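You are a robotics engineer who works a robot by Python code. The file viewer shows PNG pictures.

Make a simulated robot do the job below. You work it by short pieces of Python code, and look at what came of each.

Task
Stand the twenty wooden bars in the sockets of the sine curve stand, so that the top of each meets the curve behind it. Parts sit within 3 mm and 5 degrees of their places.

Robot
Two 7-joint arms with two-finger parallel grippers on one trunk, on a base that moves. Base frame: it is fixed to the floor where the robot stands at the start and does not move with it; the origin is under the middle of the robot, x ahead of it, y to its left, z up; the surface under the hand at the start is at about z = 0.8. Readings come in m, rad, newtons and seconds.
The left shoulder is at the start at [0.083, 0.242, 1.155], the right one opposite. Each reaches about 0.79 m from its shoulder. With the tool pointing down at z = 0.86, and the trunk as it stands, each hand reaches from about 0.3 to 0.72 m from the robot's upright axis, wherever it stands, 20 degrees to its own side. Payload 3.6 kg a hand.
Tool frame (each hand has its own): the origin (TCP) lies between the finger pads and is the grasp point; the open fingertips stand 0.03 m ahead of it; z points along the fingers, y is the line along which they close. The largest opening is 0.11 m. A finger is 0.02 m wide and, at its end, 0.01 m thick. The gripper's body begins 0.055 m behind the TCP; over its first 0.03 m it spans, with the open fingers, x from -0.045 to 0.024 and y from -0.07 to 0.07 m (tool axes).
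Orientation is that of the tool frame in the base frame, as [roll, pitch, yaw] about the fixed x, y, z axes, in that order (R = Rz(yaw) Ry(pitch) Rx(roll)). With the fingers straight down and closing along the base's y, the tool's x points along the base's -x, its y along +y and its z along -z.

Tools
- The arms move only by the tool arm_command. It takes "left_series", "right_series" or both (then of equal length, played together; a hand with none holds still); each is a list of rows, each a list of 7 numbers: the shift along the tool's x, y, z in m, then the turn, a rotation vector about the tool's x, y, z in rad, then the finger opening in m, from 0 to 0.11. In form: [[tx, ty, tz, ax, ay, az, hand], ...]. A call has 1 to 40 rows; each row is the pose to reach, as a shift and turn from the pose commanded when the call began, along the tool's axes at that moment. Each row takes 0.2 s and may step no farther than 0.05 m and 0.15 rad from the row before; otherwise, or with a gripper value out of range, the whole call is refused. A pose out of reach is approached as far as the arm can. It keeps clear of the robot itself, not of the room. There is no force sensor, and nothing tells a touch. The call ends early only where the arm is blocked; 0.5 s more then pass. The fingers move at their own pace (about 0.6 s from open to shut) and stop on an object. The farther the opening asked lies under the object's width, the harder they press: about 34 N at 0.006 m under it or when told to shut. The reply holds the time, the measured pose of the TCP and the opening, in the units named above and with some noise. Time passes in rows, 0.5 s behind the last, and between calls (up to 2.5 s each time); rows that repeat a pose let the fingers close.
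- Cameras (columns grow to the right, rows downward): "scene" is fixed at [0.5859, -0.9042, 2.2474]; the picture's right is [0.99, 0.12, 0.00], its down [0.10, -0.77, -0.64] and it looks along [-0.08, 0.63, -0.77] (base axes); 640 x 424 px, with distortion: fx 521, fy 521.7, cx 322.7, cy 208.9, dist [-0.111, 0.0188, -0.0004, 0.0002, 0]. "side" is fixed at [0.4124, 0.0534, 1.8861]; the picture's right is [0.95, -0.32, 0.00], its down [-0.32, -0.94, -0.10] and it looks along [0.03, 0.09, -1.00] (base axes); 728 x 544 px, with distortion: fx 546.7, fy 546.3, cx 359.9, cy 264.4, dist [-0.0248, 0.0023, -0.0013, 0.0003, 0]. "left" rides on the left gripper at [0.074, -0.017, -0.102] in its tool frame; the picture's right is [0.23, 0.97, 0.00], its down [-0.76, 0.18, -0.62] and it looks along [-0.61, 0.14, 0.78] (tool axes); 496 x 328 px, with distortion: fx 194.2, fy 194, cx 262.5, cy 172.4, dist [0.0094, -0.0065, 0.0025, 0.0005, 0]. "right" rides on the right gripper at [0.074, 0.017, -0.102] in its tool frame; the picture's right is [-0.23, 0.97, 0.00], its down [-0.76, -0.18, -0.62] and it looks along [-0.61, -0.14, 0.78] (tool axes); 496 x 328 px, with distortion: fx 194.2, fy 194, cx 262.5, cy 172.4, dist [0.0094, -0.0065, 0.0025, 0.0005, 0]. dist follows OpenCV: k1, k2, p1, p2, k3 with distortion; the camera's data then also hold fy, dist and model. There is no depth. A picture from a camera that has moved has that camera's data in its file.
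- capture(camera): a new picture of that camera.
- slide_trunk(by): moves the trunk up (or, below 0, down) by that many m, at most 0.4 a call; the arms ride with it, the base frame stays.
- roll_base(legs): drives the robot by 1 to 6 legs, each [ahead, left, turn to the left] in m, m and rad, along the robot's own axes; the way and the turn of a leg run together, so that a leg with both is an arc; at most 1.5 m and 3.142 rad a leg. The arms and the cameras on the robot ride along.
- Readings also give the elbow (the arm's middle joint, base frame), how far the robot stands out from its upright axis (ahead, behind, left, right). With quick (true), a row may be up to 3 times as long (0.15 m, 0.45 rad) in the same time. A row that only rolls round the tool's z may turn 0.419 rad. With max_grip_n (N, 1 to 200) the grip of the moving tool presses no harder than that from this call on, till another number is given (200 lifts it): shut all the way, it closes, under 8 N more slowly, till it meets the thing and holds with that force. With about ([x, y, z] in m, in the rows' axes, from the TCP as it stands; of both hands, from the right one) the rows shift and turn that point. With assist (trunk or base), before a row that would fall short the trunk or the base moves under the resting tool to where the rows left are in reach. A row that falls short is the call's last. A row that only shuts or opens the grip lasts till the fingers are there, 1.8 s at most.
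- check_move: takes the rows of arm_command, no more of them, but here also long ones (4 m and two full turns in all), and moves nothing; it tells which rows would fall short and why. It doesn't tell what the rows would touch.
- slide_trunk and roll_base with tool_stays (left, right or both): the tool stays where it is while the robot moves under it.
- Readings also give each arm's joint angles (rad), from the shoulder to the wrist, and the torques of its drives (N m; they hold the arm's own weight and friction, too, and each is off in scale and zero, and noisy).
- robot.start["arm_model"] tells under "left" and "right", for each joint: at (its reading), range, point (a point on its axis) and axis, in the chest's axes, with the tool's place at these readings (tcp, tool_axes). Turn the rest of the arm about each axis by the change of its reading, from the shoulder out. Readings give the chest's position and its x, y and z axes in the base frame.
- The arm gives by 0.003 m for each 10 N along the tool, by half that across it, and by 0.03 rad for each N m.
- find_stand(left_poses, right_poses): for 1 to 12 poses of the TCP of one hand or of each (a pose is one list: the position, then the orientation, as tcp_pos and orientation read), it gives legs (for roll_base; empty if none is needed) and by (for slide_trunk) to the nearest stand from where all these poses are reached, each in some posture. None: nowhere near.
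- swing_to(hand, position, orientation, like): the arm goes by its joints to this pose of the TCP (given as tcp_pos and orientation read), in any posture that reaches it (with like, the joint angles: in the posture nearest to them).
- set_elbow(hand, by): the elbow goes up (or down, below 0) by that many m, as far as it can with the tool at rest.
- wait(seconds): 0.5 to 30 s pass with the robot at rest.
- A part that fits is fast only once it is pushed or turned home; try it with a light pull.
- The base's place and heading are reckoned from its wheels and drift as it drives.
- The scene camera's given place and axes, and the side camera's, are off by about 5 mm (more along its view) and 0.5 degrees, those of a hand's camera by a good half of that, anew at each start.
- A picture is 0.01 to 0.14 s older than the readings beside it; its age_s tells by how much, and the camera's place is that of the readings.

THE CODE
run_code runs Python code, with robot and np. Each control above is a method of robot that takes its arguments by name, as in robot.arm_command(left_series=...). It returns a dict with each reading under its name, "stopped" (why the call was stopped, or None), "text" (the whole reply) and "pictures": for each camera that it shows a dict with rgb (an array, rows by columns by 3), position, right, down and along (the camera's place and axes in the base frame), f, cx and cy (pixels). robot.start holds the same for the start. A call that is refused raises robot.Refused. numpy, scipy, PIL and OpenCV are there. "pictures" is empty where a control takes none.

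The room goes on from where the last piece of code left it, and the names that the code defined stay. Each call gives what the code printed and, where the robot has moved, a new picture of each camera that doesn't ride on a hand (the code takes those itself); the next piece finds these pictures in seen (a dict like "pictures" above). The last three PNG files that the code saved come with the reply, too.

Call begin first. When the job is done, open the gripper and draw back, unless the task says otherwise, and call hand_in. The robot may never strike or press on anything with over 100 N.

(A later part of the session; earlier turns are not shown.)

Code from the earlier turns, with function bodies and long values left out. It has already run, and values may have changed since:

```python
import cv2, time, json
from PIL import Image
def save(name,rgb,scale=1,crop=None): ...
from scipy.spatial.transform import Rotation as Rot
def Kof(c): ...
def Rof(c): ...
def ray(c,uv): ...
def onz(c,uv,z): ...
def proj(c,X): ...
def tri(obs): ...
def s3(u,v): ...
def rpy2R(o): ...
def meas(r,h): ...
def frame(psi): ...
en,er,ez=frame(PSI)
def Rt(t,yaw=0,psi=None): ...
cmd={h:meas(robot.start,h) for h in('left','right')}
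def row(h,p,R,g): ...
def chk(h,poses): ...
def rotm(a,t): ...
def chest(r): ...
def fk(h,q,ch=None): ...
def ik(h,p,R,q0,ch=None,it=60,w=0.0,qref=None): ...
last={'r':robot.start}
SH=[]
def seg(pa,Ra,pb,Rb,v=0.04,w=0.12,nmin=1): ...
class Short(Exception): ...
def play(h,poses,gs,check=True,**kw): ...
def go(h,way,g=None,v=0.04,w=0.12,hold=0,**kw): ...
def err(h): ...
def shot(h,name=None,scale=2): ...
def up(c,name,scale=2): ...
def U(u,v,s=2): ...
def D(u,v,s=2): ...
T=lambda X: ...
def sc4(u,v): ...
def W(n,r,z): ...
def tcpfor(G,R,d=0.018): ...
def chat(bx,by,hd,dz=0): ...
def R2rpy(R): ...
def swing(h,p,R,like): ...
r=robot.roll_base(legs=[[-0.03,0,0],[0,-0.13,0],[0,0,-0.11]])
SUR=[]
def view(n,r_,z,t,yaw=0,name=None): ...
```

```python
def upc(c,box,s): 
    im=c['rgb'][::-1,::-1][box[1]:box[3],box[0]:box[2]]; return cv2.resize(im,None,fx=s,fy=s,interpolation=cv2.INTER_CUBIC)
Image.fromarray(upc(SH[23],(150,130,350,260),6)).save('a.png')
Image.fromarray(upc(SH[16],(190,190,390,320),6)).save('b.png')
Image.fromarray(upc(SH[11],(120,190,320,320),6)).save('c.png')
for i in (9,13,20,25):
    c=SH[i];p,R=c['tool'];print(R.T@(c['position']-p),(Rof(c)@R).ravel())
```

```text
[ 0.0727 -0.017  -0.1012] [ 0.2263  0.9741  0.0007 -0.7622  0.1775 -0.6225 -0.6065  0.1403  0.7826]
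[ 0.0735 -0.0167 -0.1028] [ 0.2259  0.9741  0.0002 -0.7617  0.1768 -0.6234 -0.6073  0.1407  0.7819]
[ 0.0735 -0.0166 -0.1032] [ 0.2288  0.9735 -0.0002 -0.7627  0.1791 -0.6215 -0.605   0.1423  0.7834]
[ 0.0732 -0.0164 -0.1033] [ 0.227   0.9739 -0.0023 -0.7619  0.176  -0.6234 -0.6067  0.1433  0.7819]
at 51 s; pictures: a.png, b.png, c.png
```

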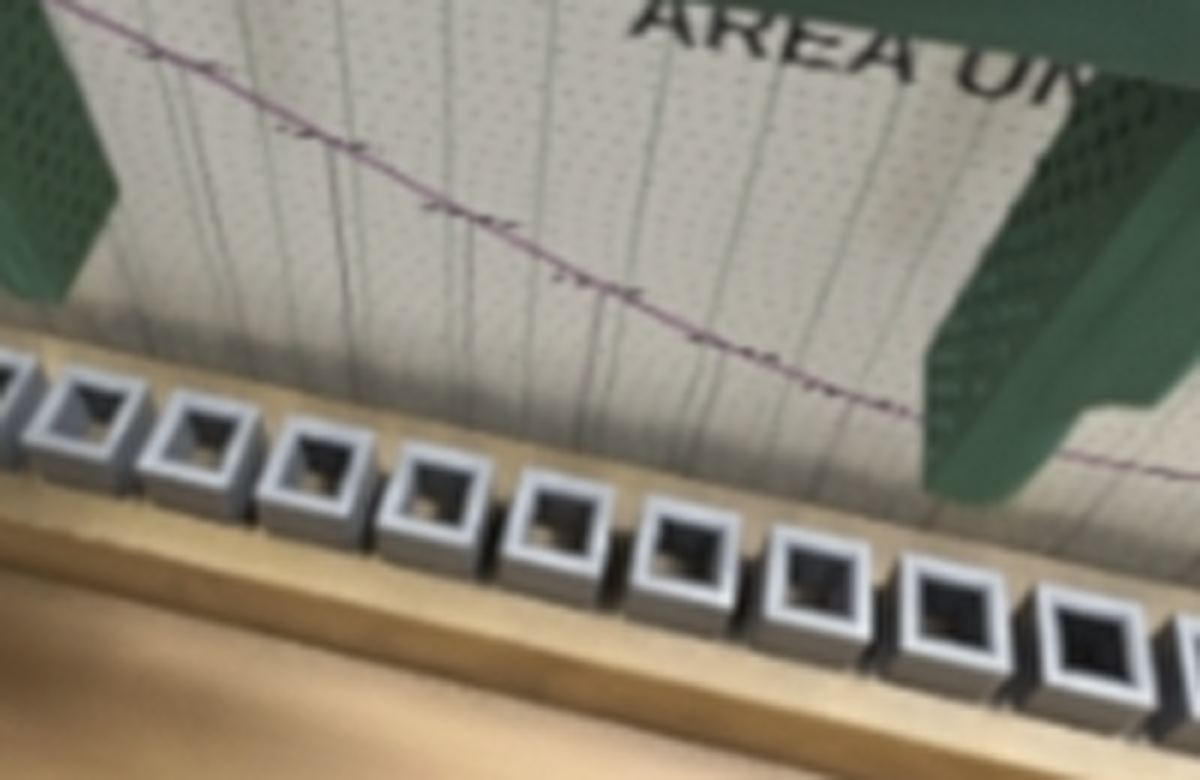

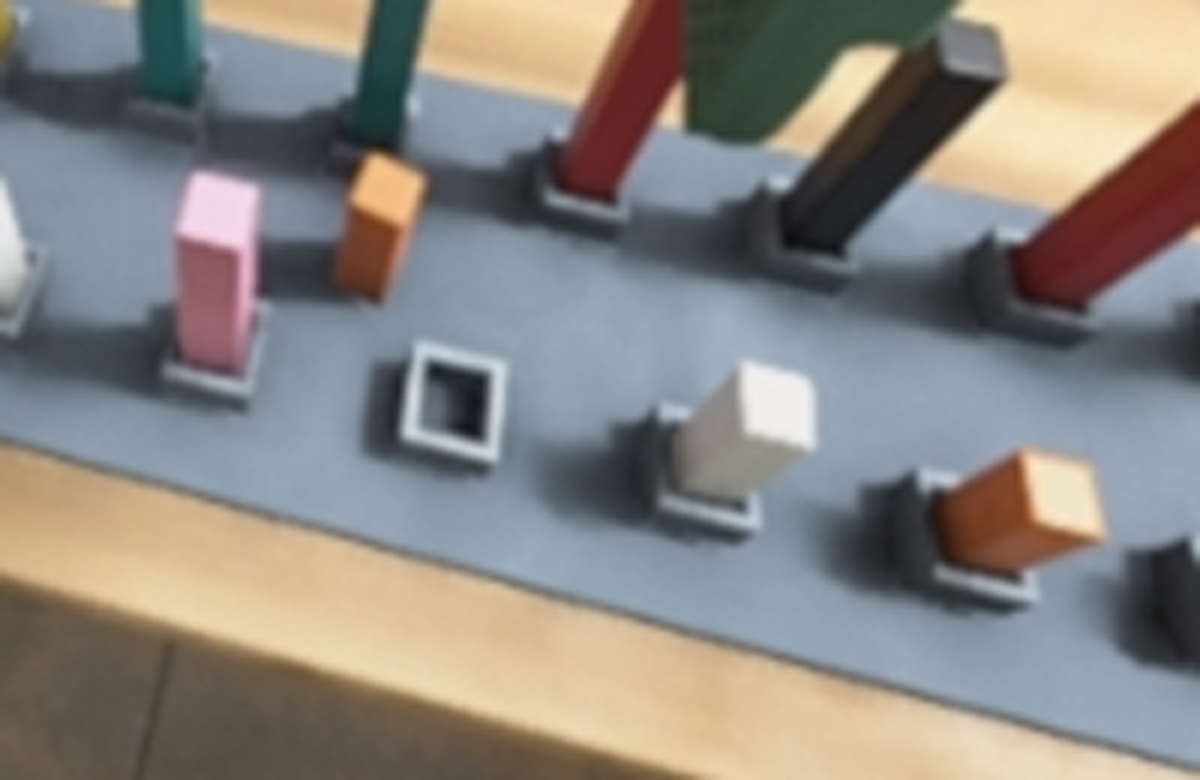

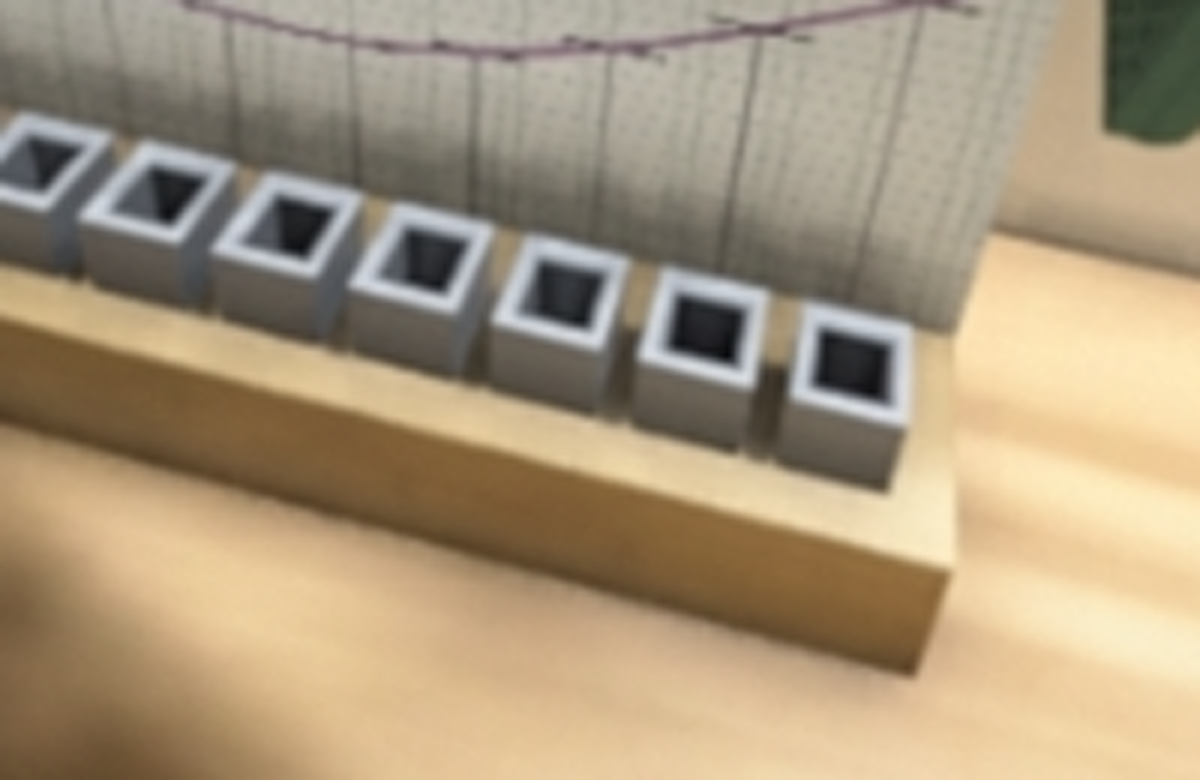

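```python
from scipy.ndimage import map_coordinates, gaussian_filter
import os
print(os.cpu_count())
# work in the table frame (n,r,z), metres
TF=np.array([en,er,ez])
for k,o in dict(s20=[(SH[9],U(898,607)),(SH[11],U(523,499)),(SH[13],U(600,279))],s1=[(SH[9],U(82,404)),(SH[20],U(415,476)),(SH[17],U(446,260))],
   pur=[(SH[13],U(431,297)),(SH[16],U(975,402))],pur2=[(SH[17],U(435,309)),(SH[13],U(0,250))],empty=[(SH[13],U(173,420)),(SH[16],U(531,514)),(SH[17],U(714,578))],
   g1=[(SH[16],U(206,399)),(SH[17],U(366,455))],p1=[(SH[16],U(275,406)),(SH[17],U(457,466))],p2=[(SH[16],U(453,449)),(SH[17],U(666,521)),(SH[13],U(43,352))],of=[(SH[16],U(509,440)),(SH[17],U(689,502)),(SH[13],U(147,359))]).items():
    X,e=tri(o);print(k,T(X),np.array(e).ravel())
```

```text
2
s20 [ 0.668  -0.219   0.8548] [ 0.6 -0.1 -0.1 -1.1 -0.2  0.7]
s1 [0.6643 0.3519 0.8609] [-0.4 -0.4 -0.2 -1.3  0.4  1.1]
pur [ 0.5089 -0.0914  0.9461] [ 0.3 -1.3 -0.4  1.6]
pur2 [0.5405 0.3271 0.8947] [ 1.3 -9.4 -1.   7.8]
empty [0.4427 0.1117 0.8193] [ 0.7 -1.2 -0.1  0.8  0.   0.8]
g1 [0.4428 0.3414 0.8791] [-0.1  0.1  0.  -0.1]
p1 [0.4426 0.2834 0.8958] [-0.2  0.5  0.2 -0.5]
p2 [0.4426 0.1689 0.8934] [ 0.2 -0.  -0.2  0.4  0.1 -0.3]
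of [0.4729 0.1371 0.8562] [ 0.7 -0.7 -0.6  1.1 -0.1 -0.2]
at 51 s; pictures: none, as the robot has not moved
```

```python
lib=r'''
def rv2R(v): return Rot.from_rotvec(np.radians(v)).as_matrix()
def camT(c,mount=None,dv=None):
    """camera position (mm, table frame) and rows right/down/along"""
    p=TF@np.array(c['position'])*1000; R=Rof(c)@TF.T
    for m in (mount,dv):
        if m is not None: p=p+R.T@m[:3]; R=rv2R(m[3:6]).T@R
    return p,R
def projT(c,pR,X):
    Y=(X-pR[0])@pR[1].T; z=np.maximum(Y[:,2],1e-3); x=Y[:,0]/z;y=Y[:,1]/z
    k1,k2,p1,p2,k3=c['dist'];r2=np.minimum(x*x+y*y,6);f=1+k1*r2+k2*r2*r2
    return np.c_[c['f']*(x*f+2*p1*x*y+p2*(r2+2*x*x))+c['cx'],c['fy']*(y*f+p1*(r2+2*y*y)+2*p2*x*y)+c['cy']]
def polyU(pts):
    return np.array([U(*p) for p in pts])
def mkmask(polys,d=3):
    m=np.zeros((328,496),np.uint8)
    for p in polys: cv2.fillPoly(m,[np.round(polyU(p)).astype(np.int32)],1)
    return cv2.dilate(m,np.ones((2*d+1,2*d+1),np.uint8))>0
BODY=[(30,-10),(1000,-10),(860,160),(830,182),(866,228),(826,275),(785,313),(725,300),(680,287),(272,220),(180,208),(108,105),(120,95),(75,55)]
MASK110=mkmask([BODY,[(185,200),(290,215),(340,325),(320,362),(300,356),(272,316),(255,305)],[(672,280),(770,305),(688,395),(662,398),(636,428),(608,424),(608,378)]])
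EDG=[]
for a in range(3):
    for s1 in(-1,1):
        for s2 in(-1,1):
            u=np.zeros(3);u[(a+1)%3]=s1;u[(a+2)%3]=s2;EDG.append((a,u))
def occluded(cp,X,Cs,Rs,Hs,shr=0.25):
    occ=np.zeros(len(X),bool)
    for c,R,h in zip(Cs,Rs,Hs):
        o=(cp-c)@R;d=(X-cp)@R;d[np.abs(d)<1e-9]=1e-9;h=h-shr
        t1=(-h-o)/d;t2=(h-o)/d
        tn=np.minimum(t1,t2).max(1);tf=np.maximum(t1,t2).min(1)
        occ|=(tn<tf)&(tn<1)&(tf>0)
    return occ
def samples(c,pR,O,mask,step=2.0,trim=1.8):
    """O: dict of arrays C,R,H,kind (0 solid all edges but bottom,1 hole top only,2 solid top only,3 solid no use,4 solid all edges)"""
    oi=[];uu=[];aa=[]
    for i in range(len(O['C'])):
        k=O['kind'][i]
        if k==3: continue
        cc=((O['C'][i]-pR[0])@pR[1].T)
        if cc[2]<20: continue
        for a,u in EDG:
            if k in(1,2) and not(a!=2 and u[2]>0): continue
            if k==0 and a!=2 and u[2]<0: continue
            e=np.array([u,u]);e[0,a]=-1;e[1,a]=1
            X=O['C'][i]+(e*O['H'][i])@O['R'][i].T
            if (((X-pR[0])@pR[1].T)[:,2]<20).any(): continue
            q=projT(c,pR,X);L=min(np.linalg.norm(q[1]-q[0]),400)
            if L<2*trim+1: continue
            n=max(1,int((L-2*trim)/(step if L<30 else step*2)))
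            s=(trim+(np.arange(n)+.5)/n*(L-2*trim))/L*2-1
            w=np.tile(u,(n,1));w[:,a]=s;uu.append(w);oi+=[i]*n;aa+=[a]*n
    if not uu: return None
    uu=np.concatenate(uu);oi=np.array(oi);aa=np.array(aa)
    X=O['C'][oi]+np.einsum('nij,nj->ni',O['R'][oi],uu*O['H'][oi])
    q=projT(c,pR,X);Hh,Ww=c['rgb'].shape[:2]
    ok=(q[:,0]>4)&(q[:,0]<Ww-5)&(q[:,1]>4)&(q[:,1]<Hh-5)
    if mask is not None: ok[ok]=~mask[np.round(q[ok,1]).astype(int),np.round(q[ok,0]).astype(int)]
    sol=O['kind']!=1
    ok[ok]=~occluded(pR[0],X[ok],O['C'][sol],O['R'][sol],O['H'][sol])
    uu,oi,aa,X,q=uu[ok],oi[ok],aa[ok],X[ok],q[ok]
    if len(q)==0: return None
    t=projT(c,pR,X+O['R'][oi,:,aa]*0.5)-q;t/=np.linalg.norm(t,axis=1)[:,None]
    return dict(u=uu,o=oi,a=aa,q=q,n=np.c_[-t[:,1],t[:,0]],t=t,X=X)
def findedges(c,s,rng,gmin=6,clear=2.2):
    im=c['rgb'].astype(np.float32);ds=np.arange(-rng-1,rng+1.01,0.25)
    prof=0
    for tt in(-0.7,0,0.7):
        pp=s['q'][:,None,:]+ds[None,:,None]*s['n'][:,None,:]+tt*s['t'][:,None,:]
        prof=prof+cv2.remap(im,pp[...,0].astype(np.float32),pp[...,1].astype(np.float32),cv2.INTER_CUBIC,borderMode=cv2.BORDER_REPLICATE)/3
    g=np.linalg.norm(prof[:,4:]-prof[:,:-4],axis=2)/np.sqrt(3);dd=ds[2:-2]
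    pk=(g[:,1:-1]>=g[:,:-2])&(g[:,1:-1]>g[:,2:])
    sc=np.where(pk,g[:,1:-1]*np.exp(-0.5*(dd[1:-1]/(rng*0.8))**2),0)
    k=sc.argmax(1)+1;i=np.arange(len(k));a,b,cc=g[i,k-1],g[i,k],g[i,k+1]
    off=dd[k]+0.25*np.clip(0.5*(a-cc)/np.minimum(a-2*b+cc,-1e-6),-1,1)
    ok=(sc.max(1)>0)&(b>gmin)
    # drop samples with another, parallel model edge close by
    from scipy.spatial import cKDTree
    pr=cKDTree(s['q']).query_pairs(clear+2.5,output_type='ndarray')
    if len(pr):
        d=s['q'][pr[:,0]]-s['q'][pr[:,1]];dn=np.abs((d*s['n'][pr[:,0]]).sum(1));par=np.abs((s['n'][pr[:,0]]*s['n'][pr[:,1]]).sum(1))>0.9
        key=s['o']*1000+s['a']*100+((np.where(np.arange(3)[None]==s['a'][:,None],0,s['u'])+1)@[9,3,1]).round().astype(int)
        bad=par&(dn<clear)&(key[pr[:,0]]!=key[pr[:,1]]);ok[pr[bad].ravel()]=False
    s=dict(s);s['m']=s['q']+off[:,None]*s['n'];s['w']=np.minimum(b/25,1);s['off']=off
    return {k:v[ok] for k,v in s.items()}
def overlay(c,s,name,scale=3,box=None,key='q'):
    im=cv2.resize(c['rgb'],None,fx=scale,fy=scale,interpolation=cv2.INTER_CUBIC)
    for q in s[key]: cv2.circle(im,tuple(np.round(((q+.5)*scale-.5)*16).astype(int).tolist()),16,(255,0,255),-1,cv2.LINE_AA,4)
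    if c['cam'] in('left','right'): im=im[::-1,::-1]
    if box: im=im[box[1]*scale:box[3]*scale,box[0]*scale:box[2]*scale]
    if name: Image.fromarray(np.ascontiguousarray(im)).save(name+'.png')
    return im
'''
exec(lib)
NEAR=['green1','pink1','white1','pink2','orange1','white2','orange2','blue1','blue2','green2']
FAR=['purple1','yellow1','teal1','teal2','red1','black1','red2','purple2','black2','yellow2']
NAMES=NEAR+FAR
L0=dict(blue=42,orange=47,white=58,green=73,pink=90,black=106,yellow=121,teal=133,red=142,purple=146)
PM={}
PM['mount']=np.zeros(6)
PM['stand']=np.array([666,66.5,0.3,857,30.05,24,16,837.])   # n,r,yaw,ztop,pitch,wo,wi,zbase
PM['sbase']=np.array([-24.,308,804.,28,1007])  # front, half length, bottom, board front, board top
PM['tray']=np.array([475,66,0.3,816,58,66,-13,23,16,804.,14])  # n,r,yaw,ztop,pitch,rowgap,rowshift,wo,wi,zmat,barw
for i,nm in enumerate(NAMES):
    near=i<10;k=i%10
    PM[nm]=np.array([442.7 if near else 508.5,(341.4-58*k*0.995) if near else (312.5-57.7*k),0.3,0,0,L0[nm[:-1]]+1.0])  # n,r at bottom,yaw,tilt about n, tilt about r, length
PM['orange1'][:3]=[473,137,20]
def barbox(b,w,z0):
    R=rv2R([b[3],b[4],0])@rv2R([0,0,b[2]]);return np.array([b[0],b[1],z0])+R[:,2]*b[5]/2,R,np.array([w/2,w/2,b[5]/2])
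def sockpos(k,PM):
    s=PM['stand'];R=rv2R([0,0,s[2]]);return np.array([s[0],s[1],s[3]])+R[:,1]*(9.5-k)*s[4]
def build(PM,names=NAMES):
    Cs=[];Rs=[];Hs=[];kd=[];nm=[]
    def add(n,c,R,h,k): nm.append(n);Cs.append(c);Rs.append(R);Hs.append(h);kd.append(k)
    s=PM['stand'];R=rv2R([0,0,s[2]]);hh=(s[3]-s[7])/2
    for k in range(20):
        c=np.array([s[0],s[1],s[3]-hh])+R[:,1]*(9.5-k)*s[4]
        add('so%d'%k,c,R,[s[5]/2,s[5]/2,hh],2);add('si%d'%k,c,R,[s[6]/2,s[6]/2,hh],1)
    b=PM['sbase'];add('base',np.array([s[0],s[1],(s[7]+b[2])/2])+R[:,0]*(b[0]+b[3])/2,R,[(b[3]-b[0])/2,b[1],(s[7]-b[2])/2],0)
    t=PM['tray']
    for n in names:
        c,R,h=barbox(PM[n],t[10],t[9]);add(n,c,R,h,4 if n=='orange1' else 0)
    R=rv2R([0,0,t[2]]);hh=(t[3]-t[9])/2
    for j,sg in enumerate((-1,1)):
        for k in range(10):
            c=np.array([t[0],t[1],t[3]-hh])+R[:,0]*sg*t[5]/2+R[:,1]*((4.5-k)*t[4]+sg*t[6])
            add('ho%d_%d'%(j,k),c,R,[t[7]/2,t[7]/2,hh],2)
            if (j,k)==(0,4): add('hi',c,R,[t[8]/2,t[8]/2,hh],1)
    return dict(C=np.array(Cs),R=np.array(Rs),H=np.array(Hs,float),kind=np.array(kd),name=nm)
PM['tray'][[1,4,6]]=[67,57.7,-14.4]
O=build(PM)
for i,n in((16,'a'),(9,'b'),(13,'c')):
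    c=SH[i];overlay(c,samples(c,camT(c),O,MASK110),n)
```

```text
at 51 s; pictures: a.png, b.png, c.png
```

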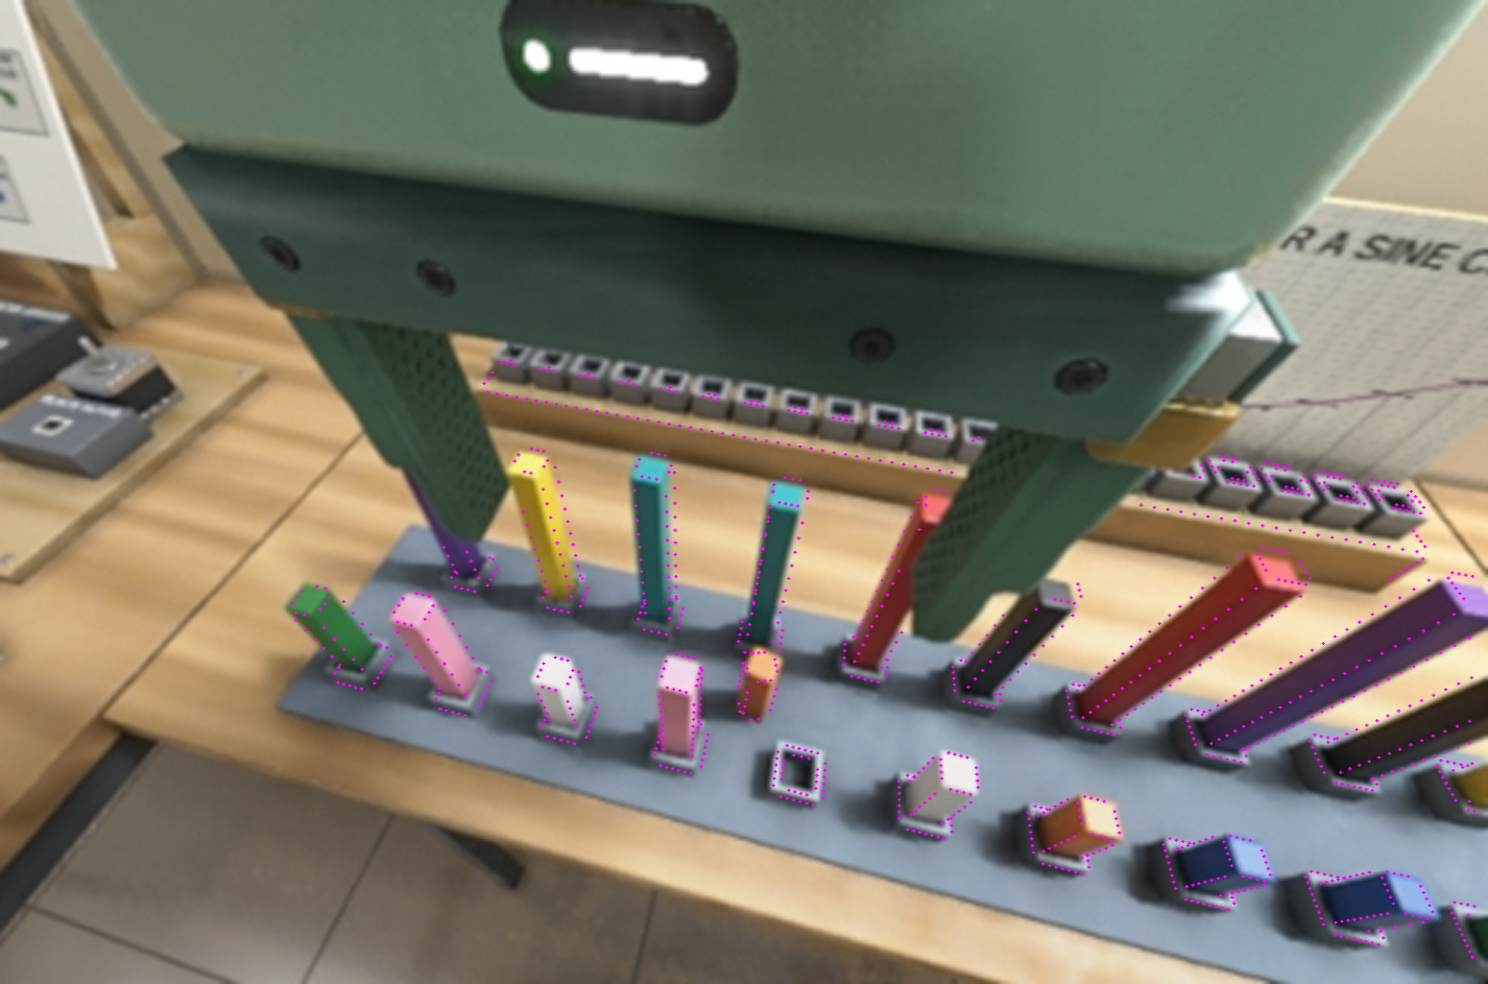

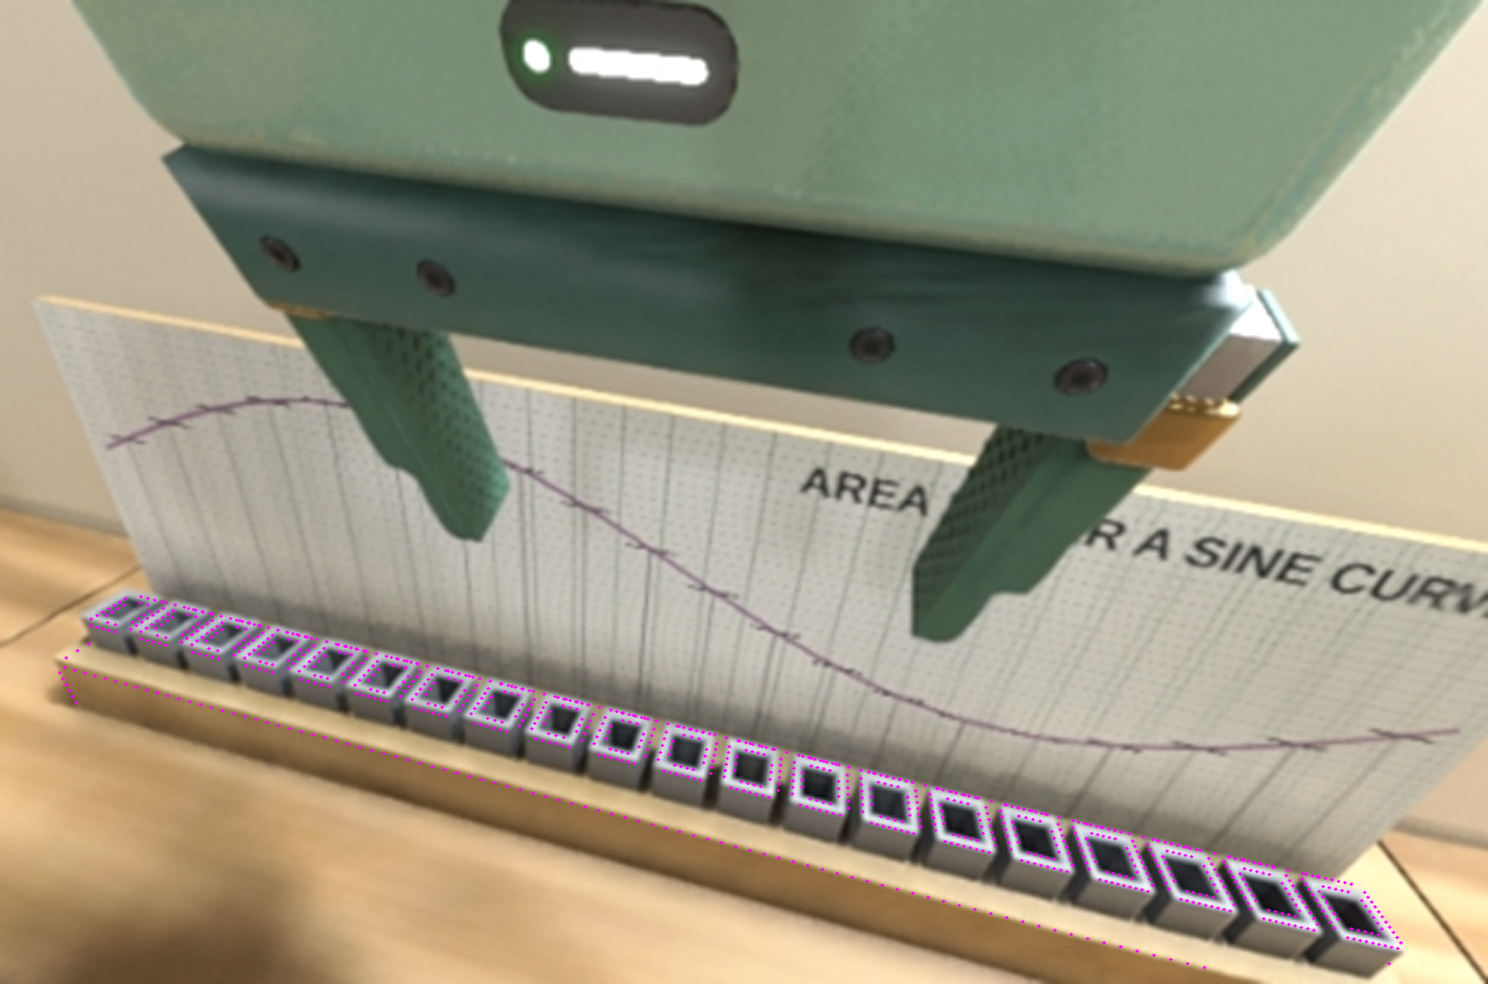

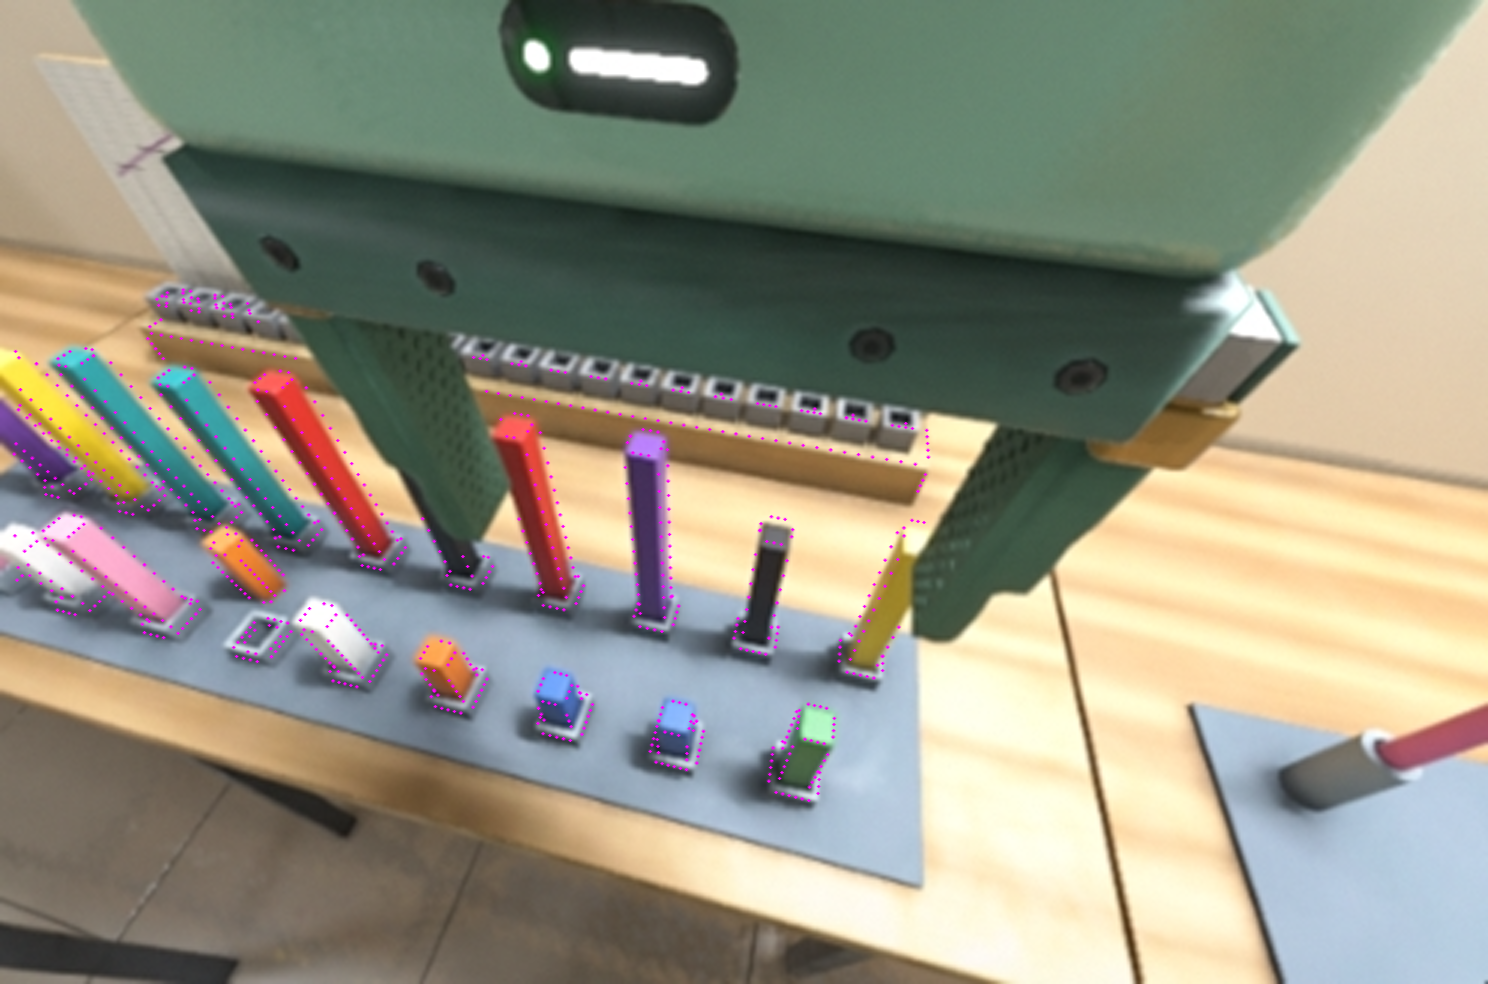

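```python
lib2=r'''
from scipy.spatial import cKDTree
def findedges(c,s,rng,O,pR,gmin=6,clear=2.2):
    im=c['rgb'].astype(np.float32);ds=np.arange(-rng-1,rng+1.01,0.25)
    prof=0
    for tt in(-0.7,0,0.7):
        pp=s['q'][:,None,:]+ds[None,:,None]*s['n'][:,None,:]+tt*s['t'][:,None,:]
        prof=prof+cv2.remap(im,pp[...,0].astype(np.float32),pp[...,1].astype(np.float32),cv2.INTER_CUBIC,borderMode=cv2.BORDER_REPLICATE)/3
    dp=prof[:,4:]-prof[:,:-4]
    g=np.linalg.norm(dp,axis=2)/np.sqrt(3);dd=ds[2:-2]
    kd=O['kind'][s['o']];pol=np.where(kd==2,1,np.where(kd==1,-1,0))
    cen=projT(c,pR,O['C'][s['o']]+O['R'][s['o'],:,2]*O['H'][s['o'],2:3])
    pol=pol*np.sign(((cen-s['q'])*s['n']).sum(1))
    g=np.where(pol[:,None]!=0,np.maximum(dp[:,:,2]*pol[:,None],0),g)
    pk=(g[:,1:-1]>=g[:,:-2])&(g[:,1:-1]>g[:,2:])
    sc=np.where(pk,g[:,1:-1]*np.exp(-0.5*(dd[1:-1]/(rng*0.8))**2),0)
    k=sc.argmax(1)+1;i=np.arange(len(k));a,b,cc=g[i,k-1],g[i,k],g[i,k+1]
    off=dd[k]+0.25*np.clip(0.5*(a-cc)/np.minimum(a-2*b+cc,-1e-6),-1,1)
    ok=(sc.max(1)>0)&(b>gmin)
    pr=cKDTree(s['q']).query_pairs(clear+2.5,output_type='ndarray')
    if len(pr):
        d=s['q'][pr[:,0]]-s['q'][pr[:,1]];dn=np.abs((d*s['n'][pr[:,0]]).sum(1));par=np.abs((s['n'][pr[:,0]]*s['n'][pr[:,1]]).sum(1))>0.9
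        key=s['o']*1000+s['a']*100+((np.where(np.arange(3)[None]==s['a'][:,None],0,s['u'])+1)@[9,3,1]).round().astype(int)
        bad=par&(dn<clear)&(key[pr[:,0]]!=key[pr[:,1]]);ok[pr[bad].ravel()]=False
    s=dict(s);s['m']=s['q']+off[:,None]*s['n'];s['w']=np.minimum(b/25,1);s['off']=off
    return {k:v[ok] for k,v in s.items()}
def resid(c,pR,O,s):
    X=O['C'][s['o']]+np.einsum('nij,nj->ni',O['R'][s['o']],s['u']*O['H'][s['o']])
    return ((projT(c,pR,X)-s['m'])*s['n']).sum(1)
def bundle(ids,PM,free,prior,rng,dvs=(0.3,0.05),its=2,bld=None,sel=None):
    """free: list of (key,index); prior: {(key,index):(mean,sd)}"""
    bld=bld or build
    O=bld(PM);SS={}
    for i in ids:
        c=SH[i];c.setdefault('dv',np.zeros(6));pR=camT(c,PM['mount'],c['dv'])
        s=samples(c,pR,O,c.get('mask',MASK110))
        if s is None: continue
        s=findedges(c,s,rng,O,pR)
        if sel is not None:
            ok=sel(O,s);s={k:v[ok] for k,v in s.items()}
        if len(s['o']): SS[i]=s
    ids=list(SS);nf=len(free)
    for it in range(its):
        O=bld(PM);Os=[]
        for k,j in free:
            PM[k][j]+=0.01;Os.append(bld(PM) if k!='mount' else O);PM[k][j]-=0.01
        N=nf+6*len(ids);Hs=np.zeros((N,N));g=np.zeros(N);allr=[]
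        for vi,i in enumerate(ids):
            c=SH[i];s=SS[i];pR=camT(c,PM['mount'],c['dv']);r0=resid(c,pR,O,s);J=np.zeros((len(r0),nf+6))
            for f,(k,j) in enumerate(free):
                if k=='mount':
                    m=PM['mount'].copy();m[j]+=0.01;J[:,f]=(resid(c,camT(c,m,c['dv']),O,s)-r0)/0.01
                else: J[:,f]=(resid(c,pR,Os[f],s)-r0)/0.01
            for j in range(6):
                d=c['dv'].copy();d[j]+=0.01;J[:,nf+j]=(resid(c,camT(c,PM['mount'],d),O,s)-r0)/0.01
            w=s['w']/(1+(r0/(0.25*rng))**2)/0.7**2
            ix=np.r_[np.arange(nf),nf+6*vi+np.arange(6)]
            Hs[np.ix_(ix,ix)]+=J.T@(J*w[:,None]);g[ix]+=J.T@(w*r0);allr.append(r0)
            sd=np.repeat(dvs,3);jj=nf+6*vi+np.arange(6);Hs[jj,jj]+=1/sd**2;g[jj]+=c['dv']/sd**2
        for f,kj in enumerate(free):
            mu,sd=prior.get(kj,(PM[kj[0]][kj[1]],5.));Hs[f,f]+=1/sd**2;g[f]+=(PM[kj[0]][kj[1]]-mu)/sd**2
        dx=-np.linalg.solve(Hs,g)
        for f,(k,j) in enumerate(free): PM[k][j]+=dx[f]
        for vi,i in enumerate(ids): SH[i]['dv']=SH[i]['dv']+dx[nf+6*vi:nf+6*vi+6]
    allr=np.concatenate(allr);cov=np.linalg.inv(Hs)
    print('n',len(allr),'mad',np.median(np.abs(allr)).round(3))
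    return SS,dict(zip(free,np.sqrt(np.diag(cov))[:nf]))
'''
exec(lib2)
t0=time.time()
free=[('mount',j) for j in range(6)]+[('stand',j) for j in range(8)]+[('sbase',j) for j in (0,1)]+[('tray',j) for j in (0,1,2,3,4,5,6,7,8,10)]+[(n,j) for n in NAMES for j in (0,1,2,5)]
prior={('mount',j):(0,3 if j<3 else 0.4) for j in range(6)}
for rg in(3.5,2.5,2):
    SS,sd=bundle(SUR,PM,free,prior,rg,its=2);print(time.time()-t0)
for k,v in PM.items(): print(k,v.round(2))
```

```text
n 15469 mad 0.346
2.007347822189331
n 15473 mad 0.199
3.9857490062713623
n 15446 mad 0.188
5.853399753570557
mount [-1.13  0.81 -3.7   0.15 -0.27 -0.27]
stand [661.35  63.89  -0.   862.49  30.06  23.22  14.69 842.02]
sbase [ -23.03  308.52  804.     28.   1007.  ]
tray [473.75  64.46  -0.02 823.04  58.02  64.79 -14.12  22.36  15.76 804.    13.07]
green1 [441.94 340.66   0.26   0.     0.    76.26]
pink1 [441.65 281.9   -0.05   0.     0.    92.22]
white1 [441.49 223.82  -0.57   0.     0.    65.1 ]
pink2 [441.43 165.77  -0.97   0.     0.    92.36]
orange1 [471.4  132.57 -11.46   0.     0.    55.5 ]
white2 [441.29  49.69  -0.19   0.     0.    64.86]
orange2 [441.14  -8.21   0.1    0.     0.    55.3 ]
blue1 [441.09 -66.2    0.57   0.     0.    50.2 ]
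blue2 [ 441.27 -124.74    1.29    0.      0.     49.65]
green2 [ 440.83 -181.96    0.64    0.      0.     77.59]
purple1 [506.62 311.75  -1.01   0.     0.   149.3 ]
yellow1 [506.61 253.94  -1.33   0.     0.   122.58]
teal1 [506.54 195.84  -0.92   0.     0.   135.23]
teal2 [506.52 137.75  -0.74   0.     0.   135.29]
red1 [506.23  79.67  -0.13   0.     0.   144.7 ]
black1 [506.25  21.43   0.08   0.     0.   107.71]
red2 [506.05 -36.45  -0.37   0.     0.   144.7 ]
purple2 [505.97 -94.47   0.03   0.     0.   149.52]
black2 [ 505.94 -152.53    1.8     0.      0.    107.74]
yellow2 [ 505.81 -210.27    0.82    0.      0.    122.64]
at 51 s; pictures: none, as the robot has not moved
```

```python
free=[('mount',j) for j in range(6)]+[('stand',j) for j in range(8)]+[('sbase',j) for j in (0,1)]+[('tray',j) for j in range(11)]+[(n,j) for n in NAMES for j in (0,1,2,3,4,5)]
for n in NAMES:
    for j in(3,4): prior[(n,j)]=(0,1.0)
for rg in(2,2,1.5):
    SS,sd=bundle(SUR,PM,free,prior,rg,its=2,dvs=(0.5,0.1))
for k,v in PM.items(): print(k,v.round(2),np.round([sd.get((k,j),0) for j in range(len(v))],2))
for i in SUR: print(i,SH[i]['dv'].round(2),SH[i]['age_s'],len(SS[i]['o']),np.median(np.abs(SS[i]['off'])).round(2))
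O=build(PM)
for i,n,b in((16,'a',(80,130,400,320)),(23,'b',(100,130,400,280)),(13,'c',(50,100,330,310))):
    c=SH[i];overlay(c,samples(c,camT(c,PM['mount'],c['dv']),O,MASK110),n,5,b)
```

```text
n 15449 mad 0.18
n 15463 mad 0.18
n 15421 mad 0.172
mount [-1.18  1.19 -3.8   0.27 -0.27 -0.24] [0.54 0.6  0.55 0.07 0.04 0.04]
stand [660.78  63.77  -0.02 862.63  30.03  23.16  14.78 842.18] [0.48 0.53 0.04 0.72 0.03 0.04 0.06 0.74]
sbase [ -23.04  308.24  804.     28.   1007.  ] [0.1  0.31 0.   0.   0.  ]
tray [473.25  64.44  -0.05 823.62  57.96  64.7  -14.12  22.34  15.74 808.55  13.05] [0.5  0.54 0.04 0.73 0.05 0.09 0.05 0.06 0.16 0.94 0.03]
green1 [441.6  340.35   0.21  -0.05   0.05  72.38] [0.76 0.99 1.44 0.69 0.49 0.76]
pink1 [441.58 281.98  -0.59   0.2   -0.16  88.39] [0.61 0.75 1.28 0.38 0.27 0.71]
white1 [440.95 223.79  -0.8    0.1    0.34  61.27] [0.59 0.71 1.03 0.51 0.36 0.71]
pink2 [440.84 165.89  -0.8    0.13   0.26  88.33] [0.55 0.68 0.8  0.3  0.19 0.66]
orange1 [470.8  132.49 -13.12   0.12   0.19  51.48] [0.55 0.61 1.03 0.39 0.34 0.68]
white2 [440.75  49.34  -0.37  -0.43   0.17  60.96] [0.58 0.69 1.04 0.47 0.36 0.69]
orange2 [440.46  -7.96   0.39   0.21   0.31  51.34] [0.58 0.73 0.9  0.58 0.4  0.66]
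blue1 [440.37 -66.04   0.31   0.11   0.38  46.23] [0.67 0.8  1.4  0.77 0.63 0.72]
blue2 [ 440.59 -124.45    1.21    0.09    0.25   45.78] [0.72 0.97 1.44 0.86 0.67 0.95]
green2 [ 440.15 -181.89    0.69   -0.35    0.1    73.96] [0.7  0.9  1.14 0.69 0.43 0.96]
purple1 [506.19 311.35  -1.08  -0.14   0.12 145.05] [0.57 0.63 0.54 0.16 0.14 0.68]
yellow1 [506.41 254.07  -1.38   0.19  -0.05 118.54] [0.57 0.63 0.71 0.21 0.17 0.68]
teal1 [505.96 195.47  -1.07  -0.13   0.16 131.04] [0.55 0.59 0.62 0.14 0.14 0.65]
teal2 [506.12 137.48  -0.86  -0.13   0.07 131.06] [0.55 0.59 0.69 0.14 0.14 0.65]
red1 [505.82  79.52  -0.25  -0.05   0.06 140.61] [0.53 0.57 0.58 0.1  0.11 0.65]
black1 [505.31  21.92   0.19   0.33   0.36 103.53] [0.55 0.61 0.8  0.18 0.16 0.64]
red2 [505.34 -36.4   -0.49  -0.01   0.18 140.52] [0.54 0.59 0.52 0.11 0.1  0.64]
purple2 [505.17 -94.58  -0.91  -0.08   0.18 145.33] [0.55 0.61 0.52 0.13 0.11 0.65]
black2 [ 505.39 -152.77    1.16   -0.25    0.05  103.65] [0.62 0.71 0.97 0.31 0.26 0.68]
yellow2 [ 505.01 -209.93    0.79    0.13    0.18  118.43] [0.69 0.77 1.35 0.35 0.3  0.8 ]
8 [-0.22  0.04 -0.3  -0.05  0.05  0.03] 0.038 605 0.15
9 [-0.21  0.27 -0.7  -0.   -0.03  0.03] 0.025 695 0.18
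10 [-0.19 -0.74  0.05  0.12  0.01 -0.07] 0.047 546 0.15
11 [ 0.51 -0.7   1.04  0.07  0.02 -0.07] 0.035 464 0.17
12 [ 0.08  0.72 -0.2  -0.01 -0.01  0.15] 0.039 590 0.16
13 [-0.12  0.36 -0.27 -0.11  0.   -0.  ] 0.027 749 0.18
14 [ 0.36 -0.17  0.1  -0.05  0.02  0.06] 0.049 809 0.18
15 [ 0.24 -0.03 -1.32 -0.05 -0.    0.  ] 0.037 936 0.16
16 [-0.49  0.41 -0.47 -0.16 -0.02  0.02] 0.041 874 0.18
17 [ 0.37  0.53  0.36 -0.02  0.03 -0.02] 0.029 731 0.17
18 [-0.25  0.04  0.29 -0.    0.01 -0.05] 0.033 790 0.22
19 [-0.5  -0.03 -0.8  -0.02 -0.04 -0.01] 0.038 358 0.17
20 [-0.2   0.13  0.49 -0.07 -0.   -0.02] 0.043 593 0.18
21 [-0.28  0.28 -0.5  -0.01 -0.03 -0.05] 0.031 760 0.17
22 [-0.28 -0.78  0.5   0.21 -0.06  0.06] 0.035 863 0.21
23 [-0.03 -0.28  1.51  0.09 -0.02 -0.03] 0.04 898 0.2
24 [0.6  0.14 0.36 0.04 0.04 0.03] 0.045 478 0.15
25 [ 0.33  0.09 -0.03  0.07 -0.1   0.04] 0.05 682 0.19
26 [ 0.28 -0.93  0.03  0.05  0.04 -0.11] 0.023 702 0.21
27 [-0.28  0.2   0.23 -0.01 -0.06 -0.03] 0.046 631 0.25
28 [-0.14  0.13 -0.31 -0.03  0.08 -0.  ] 0.018 766 0.15
29 [ 0.37  0.34 -0.16 -0.03  0.05  0.03] 0.023 901 0.17
at 51 s; pictures: a.png, b.png, c.png
```

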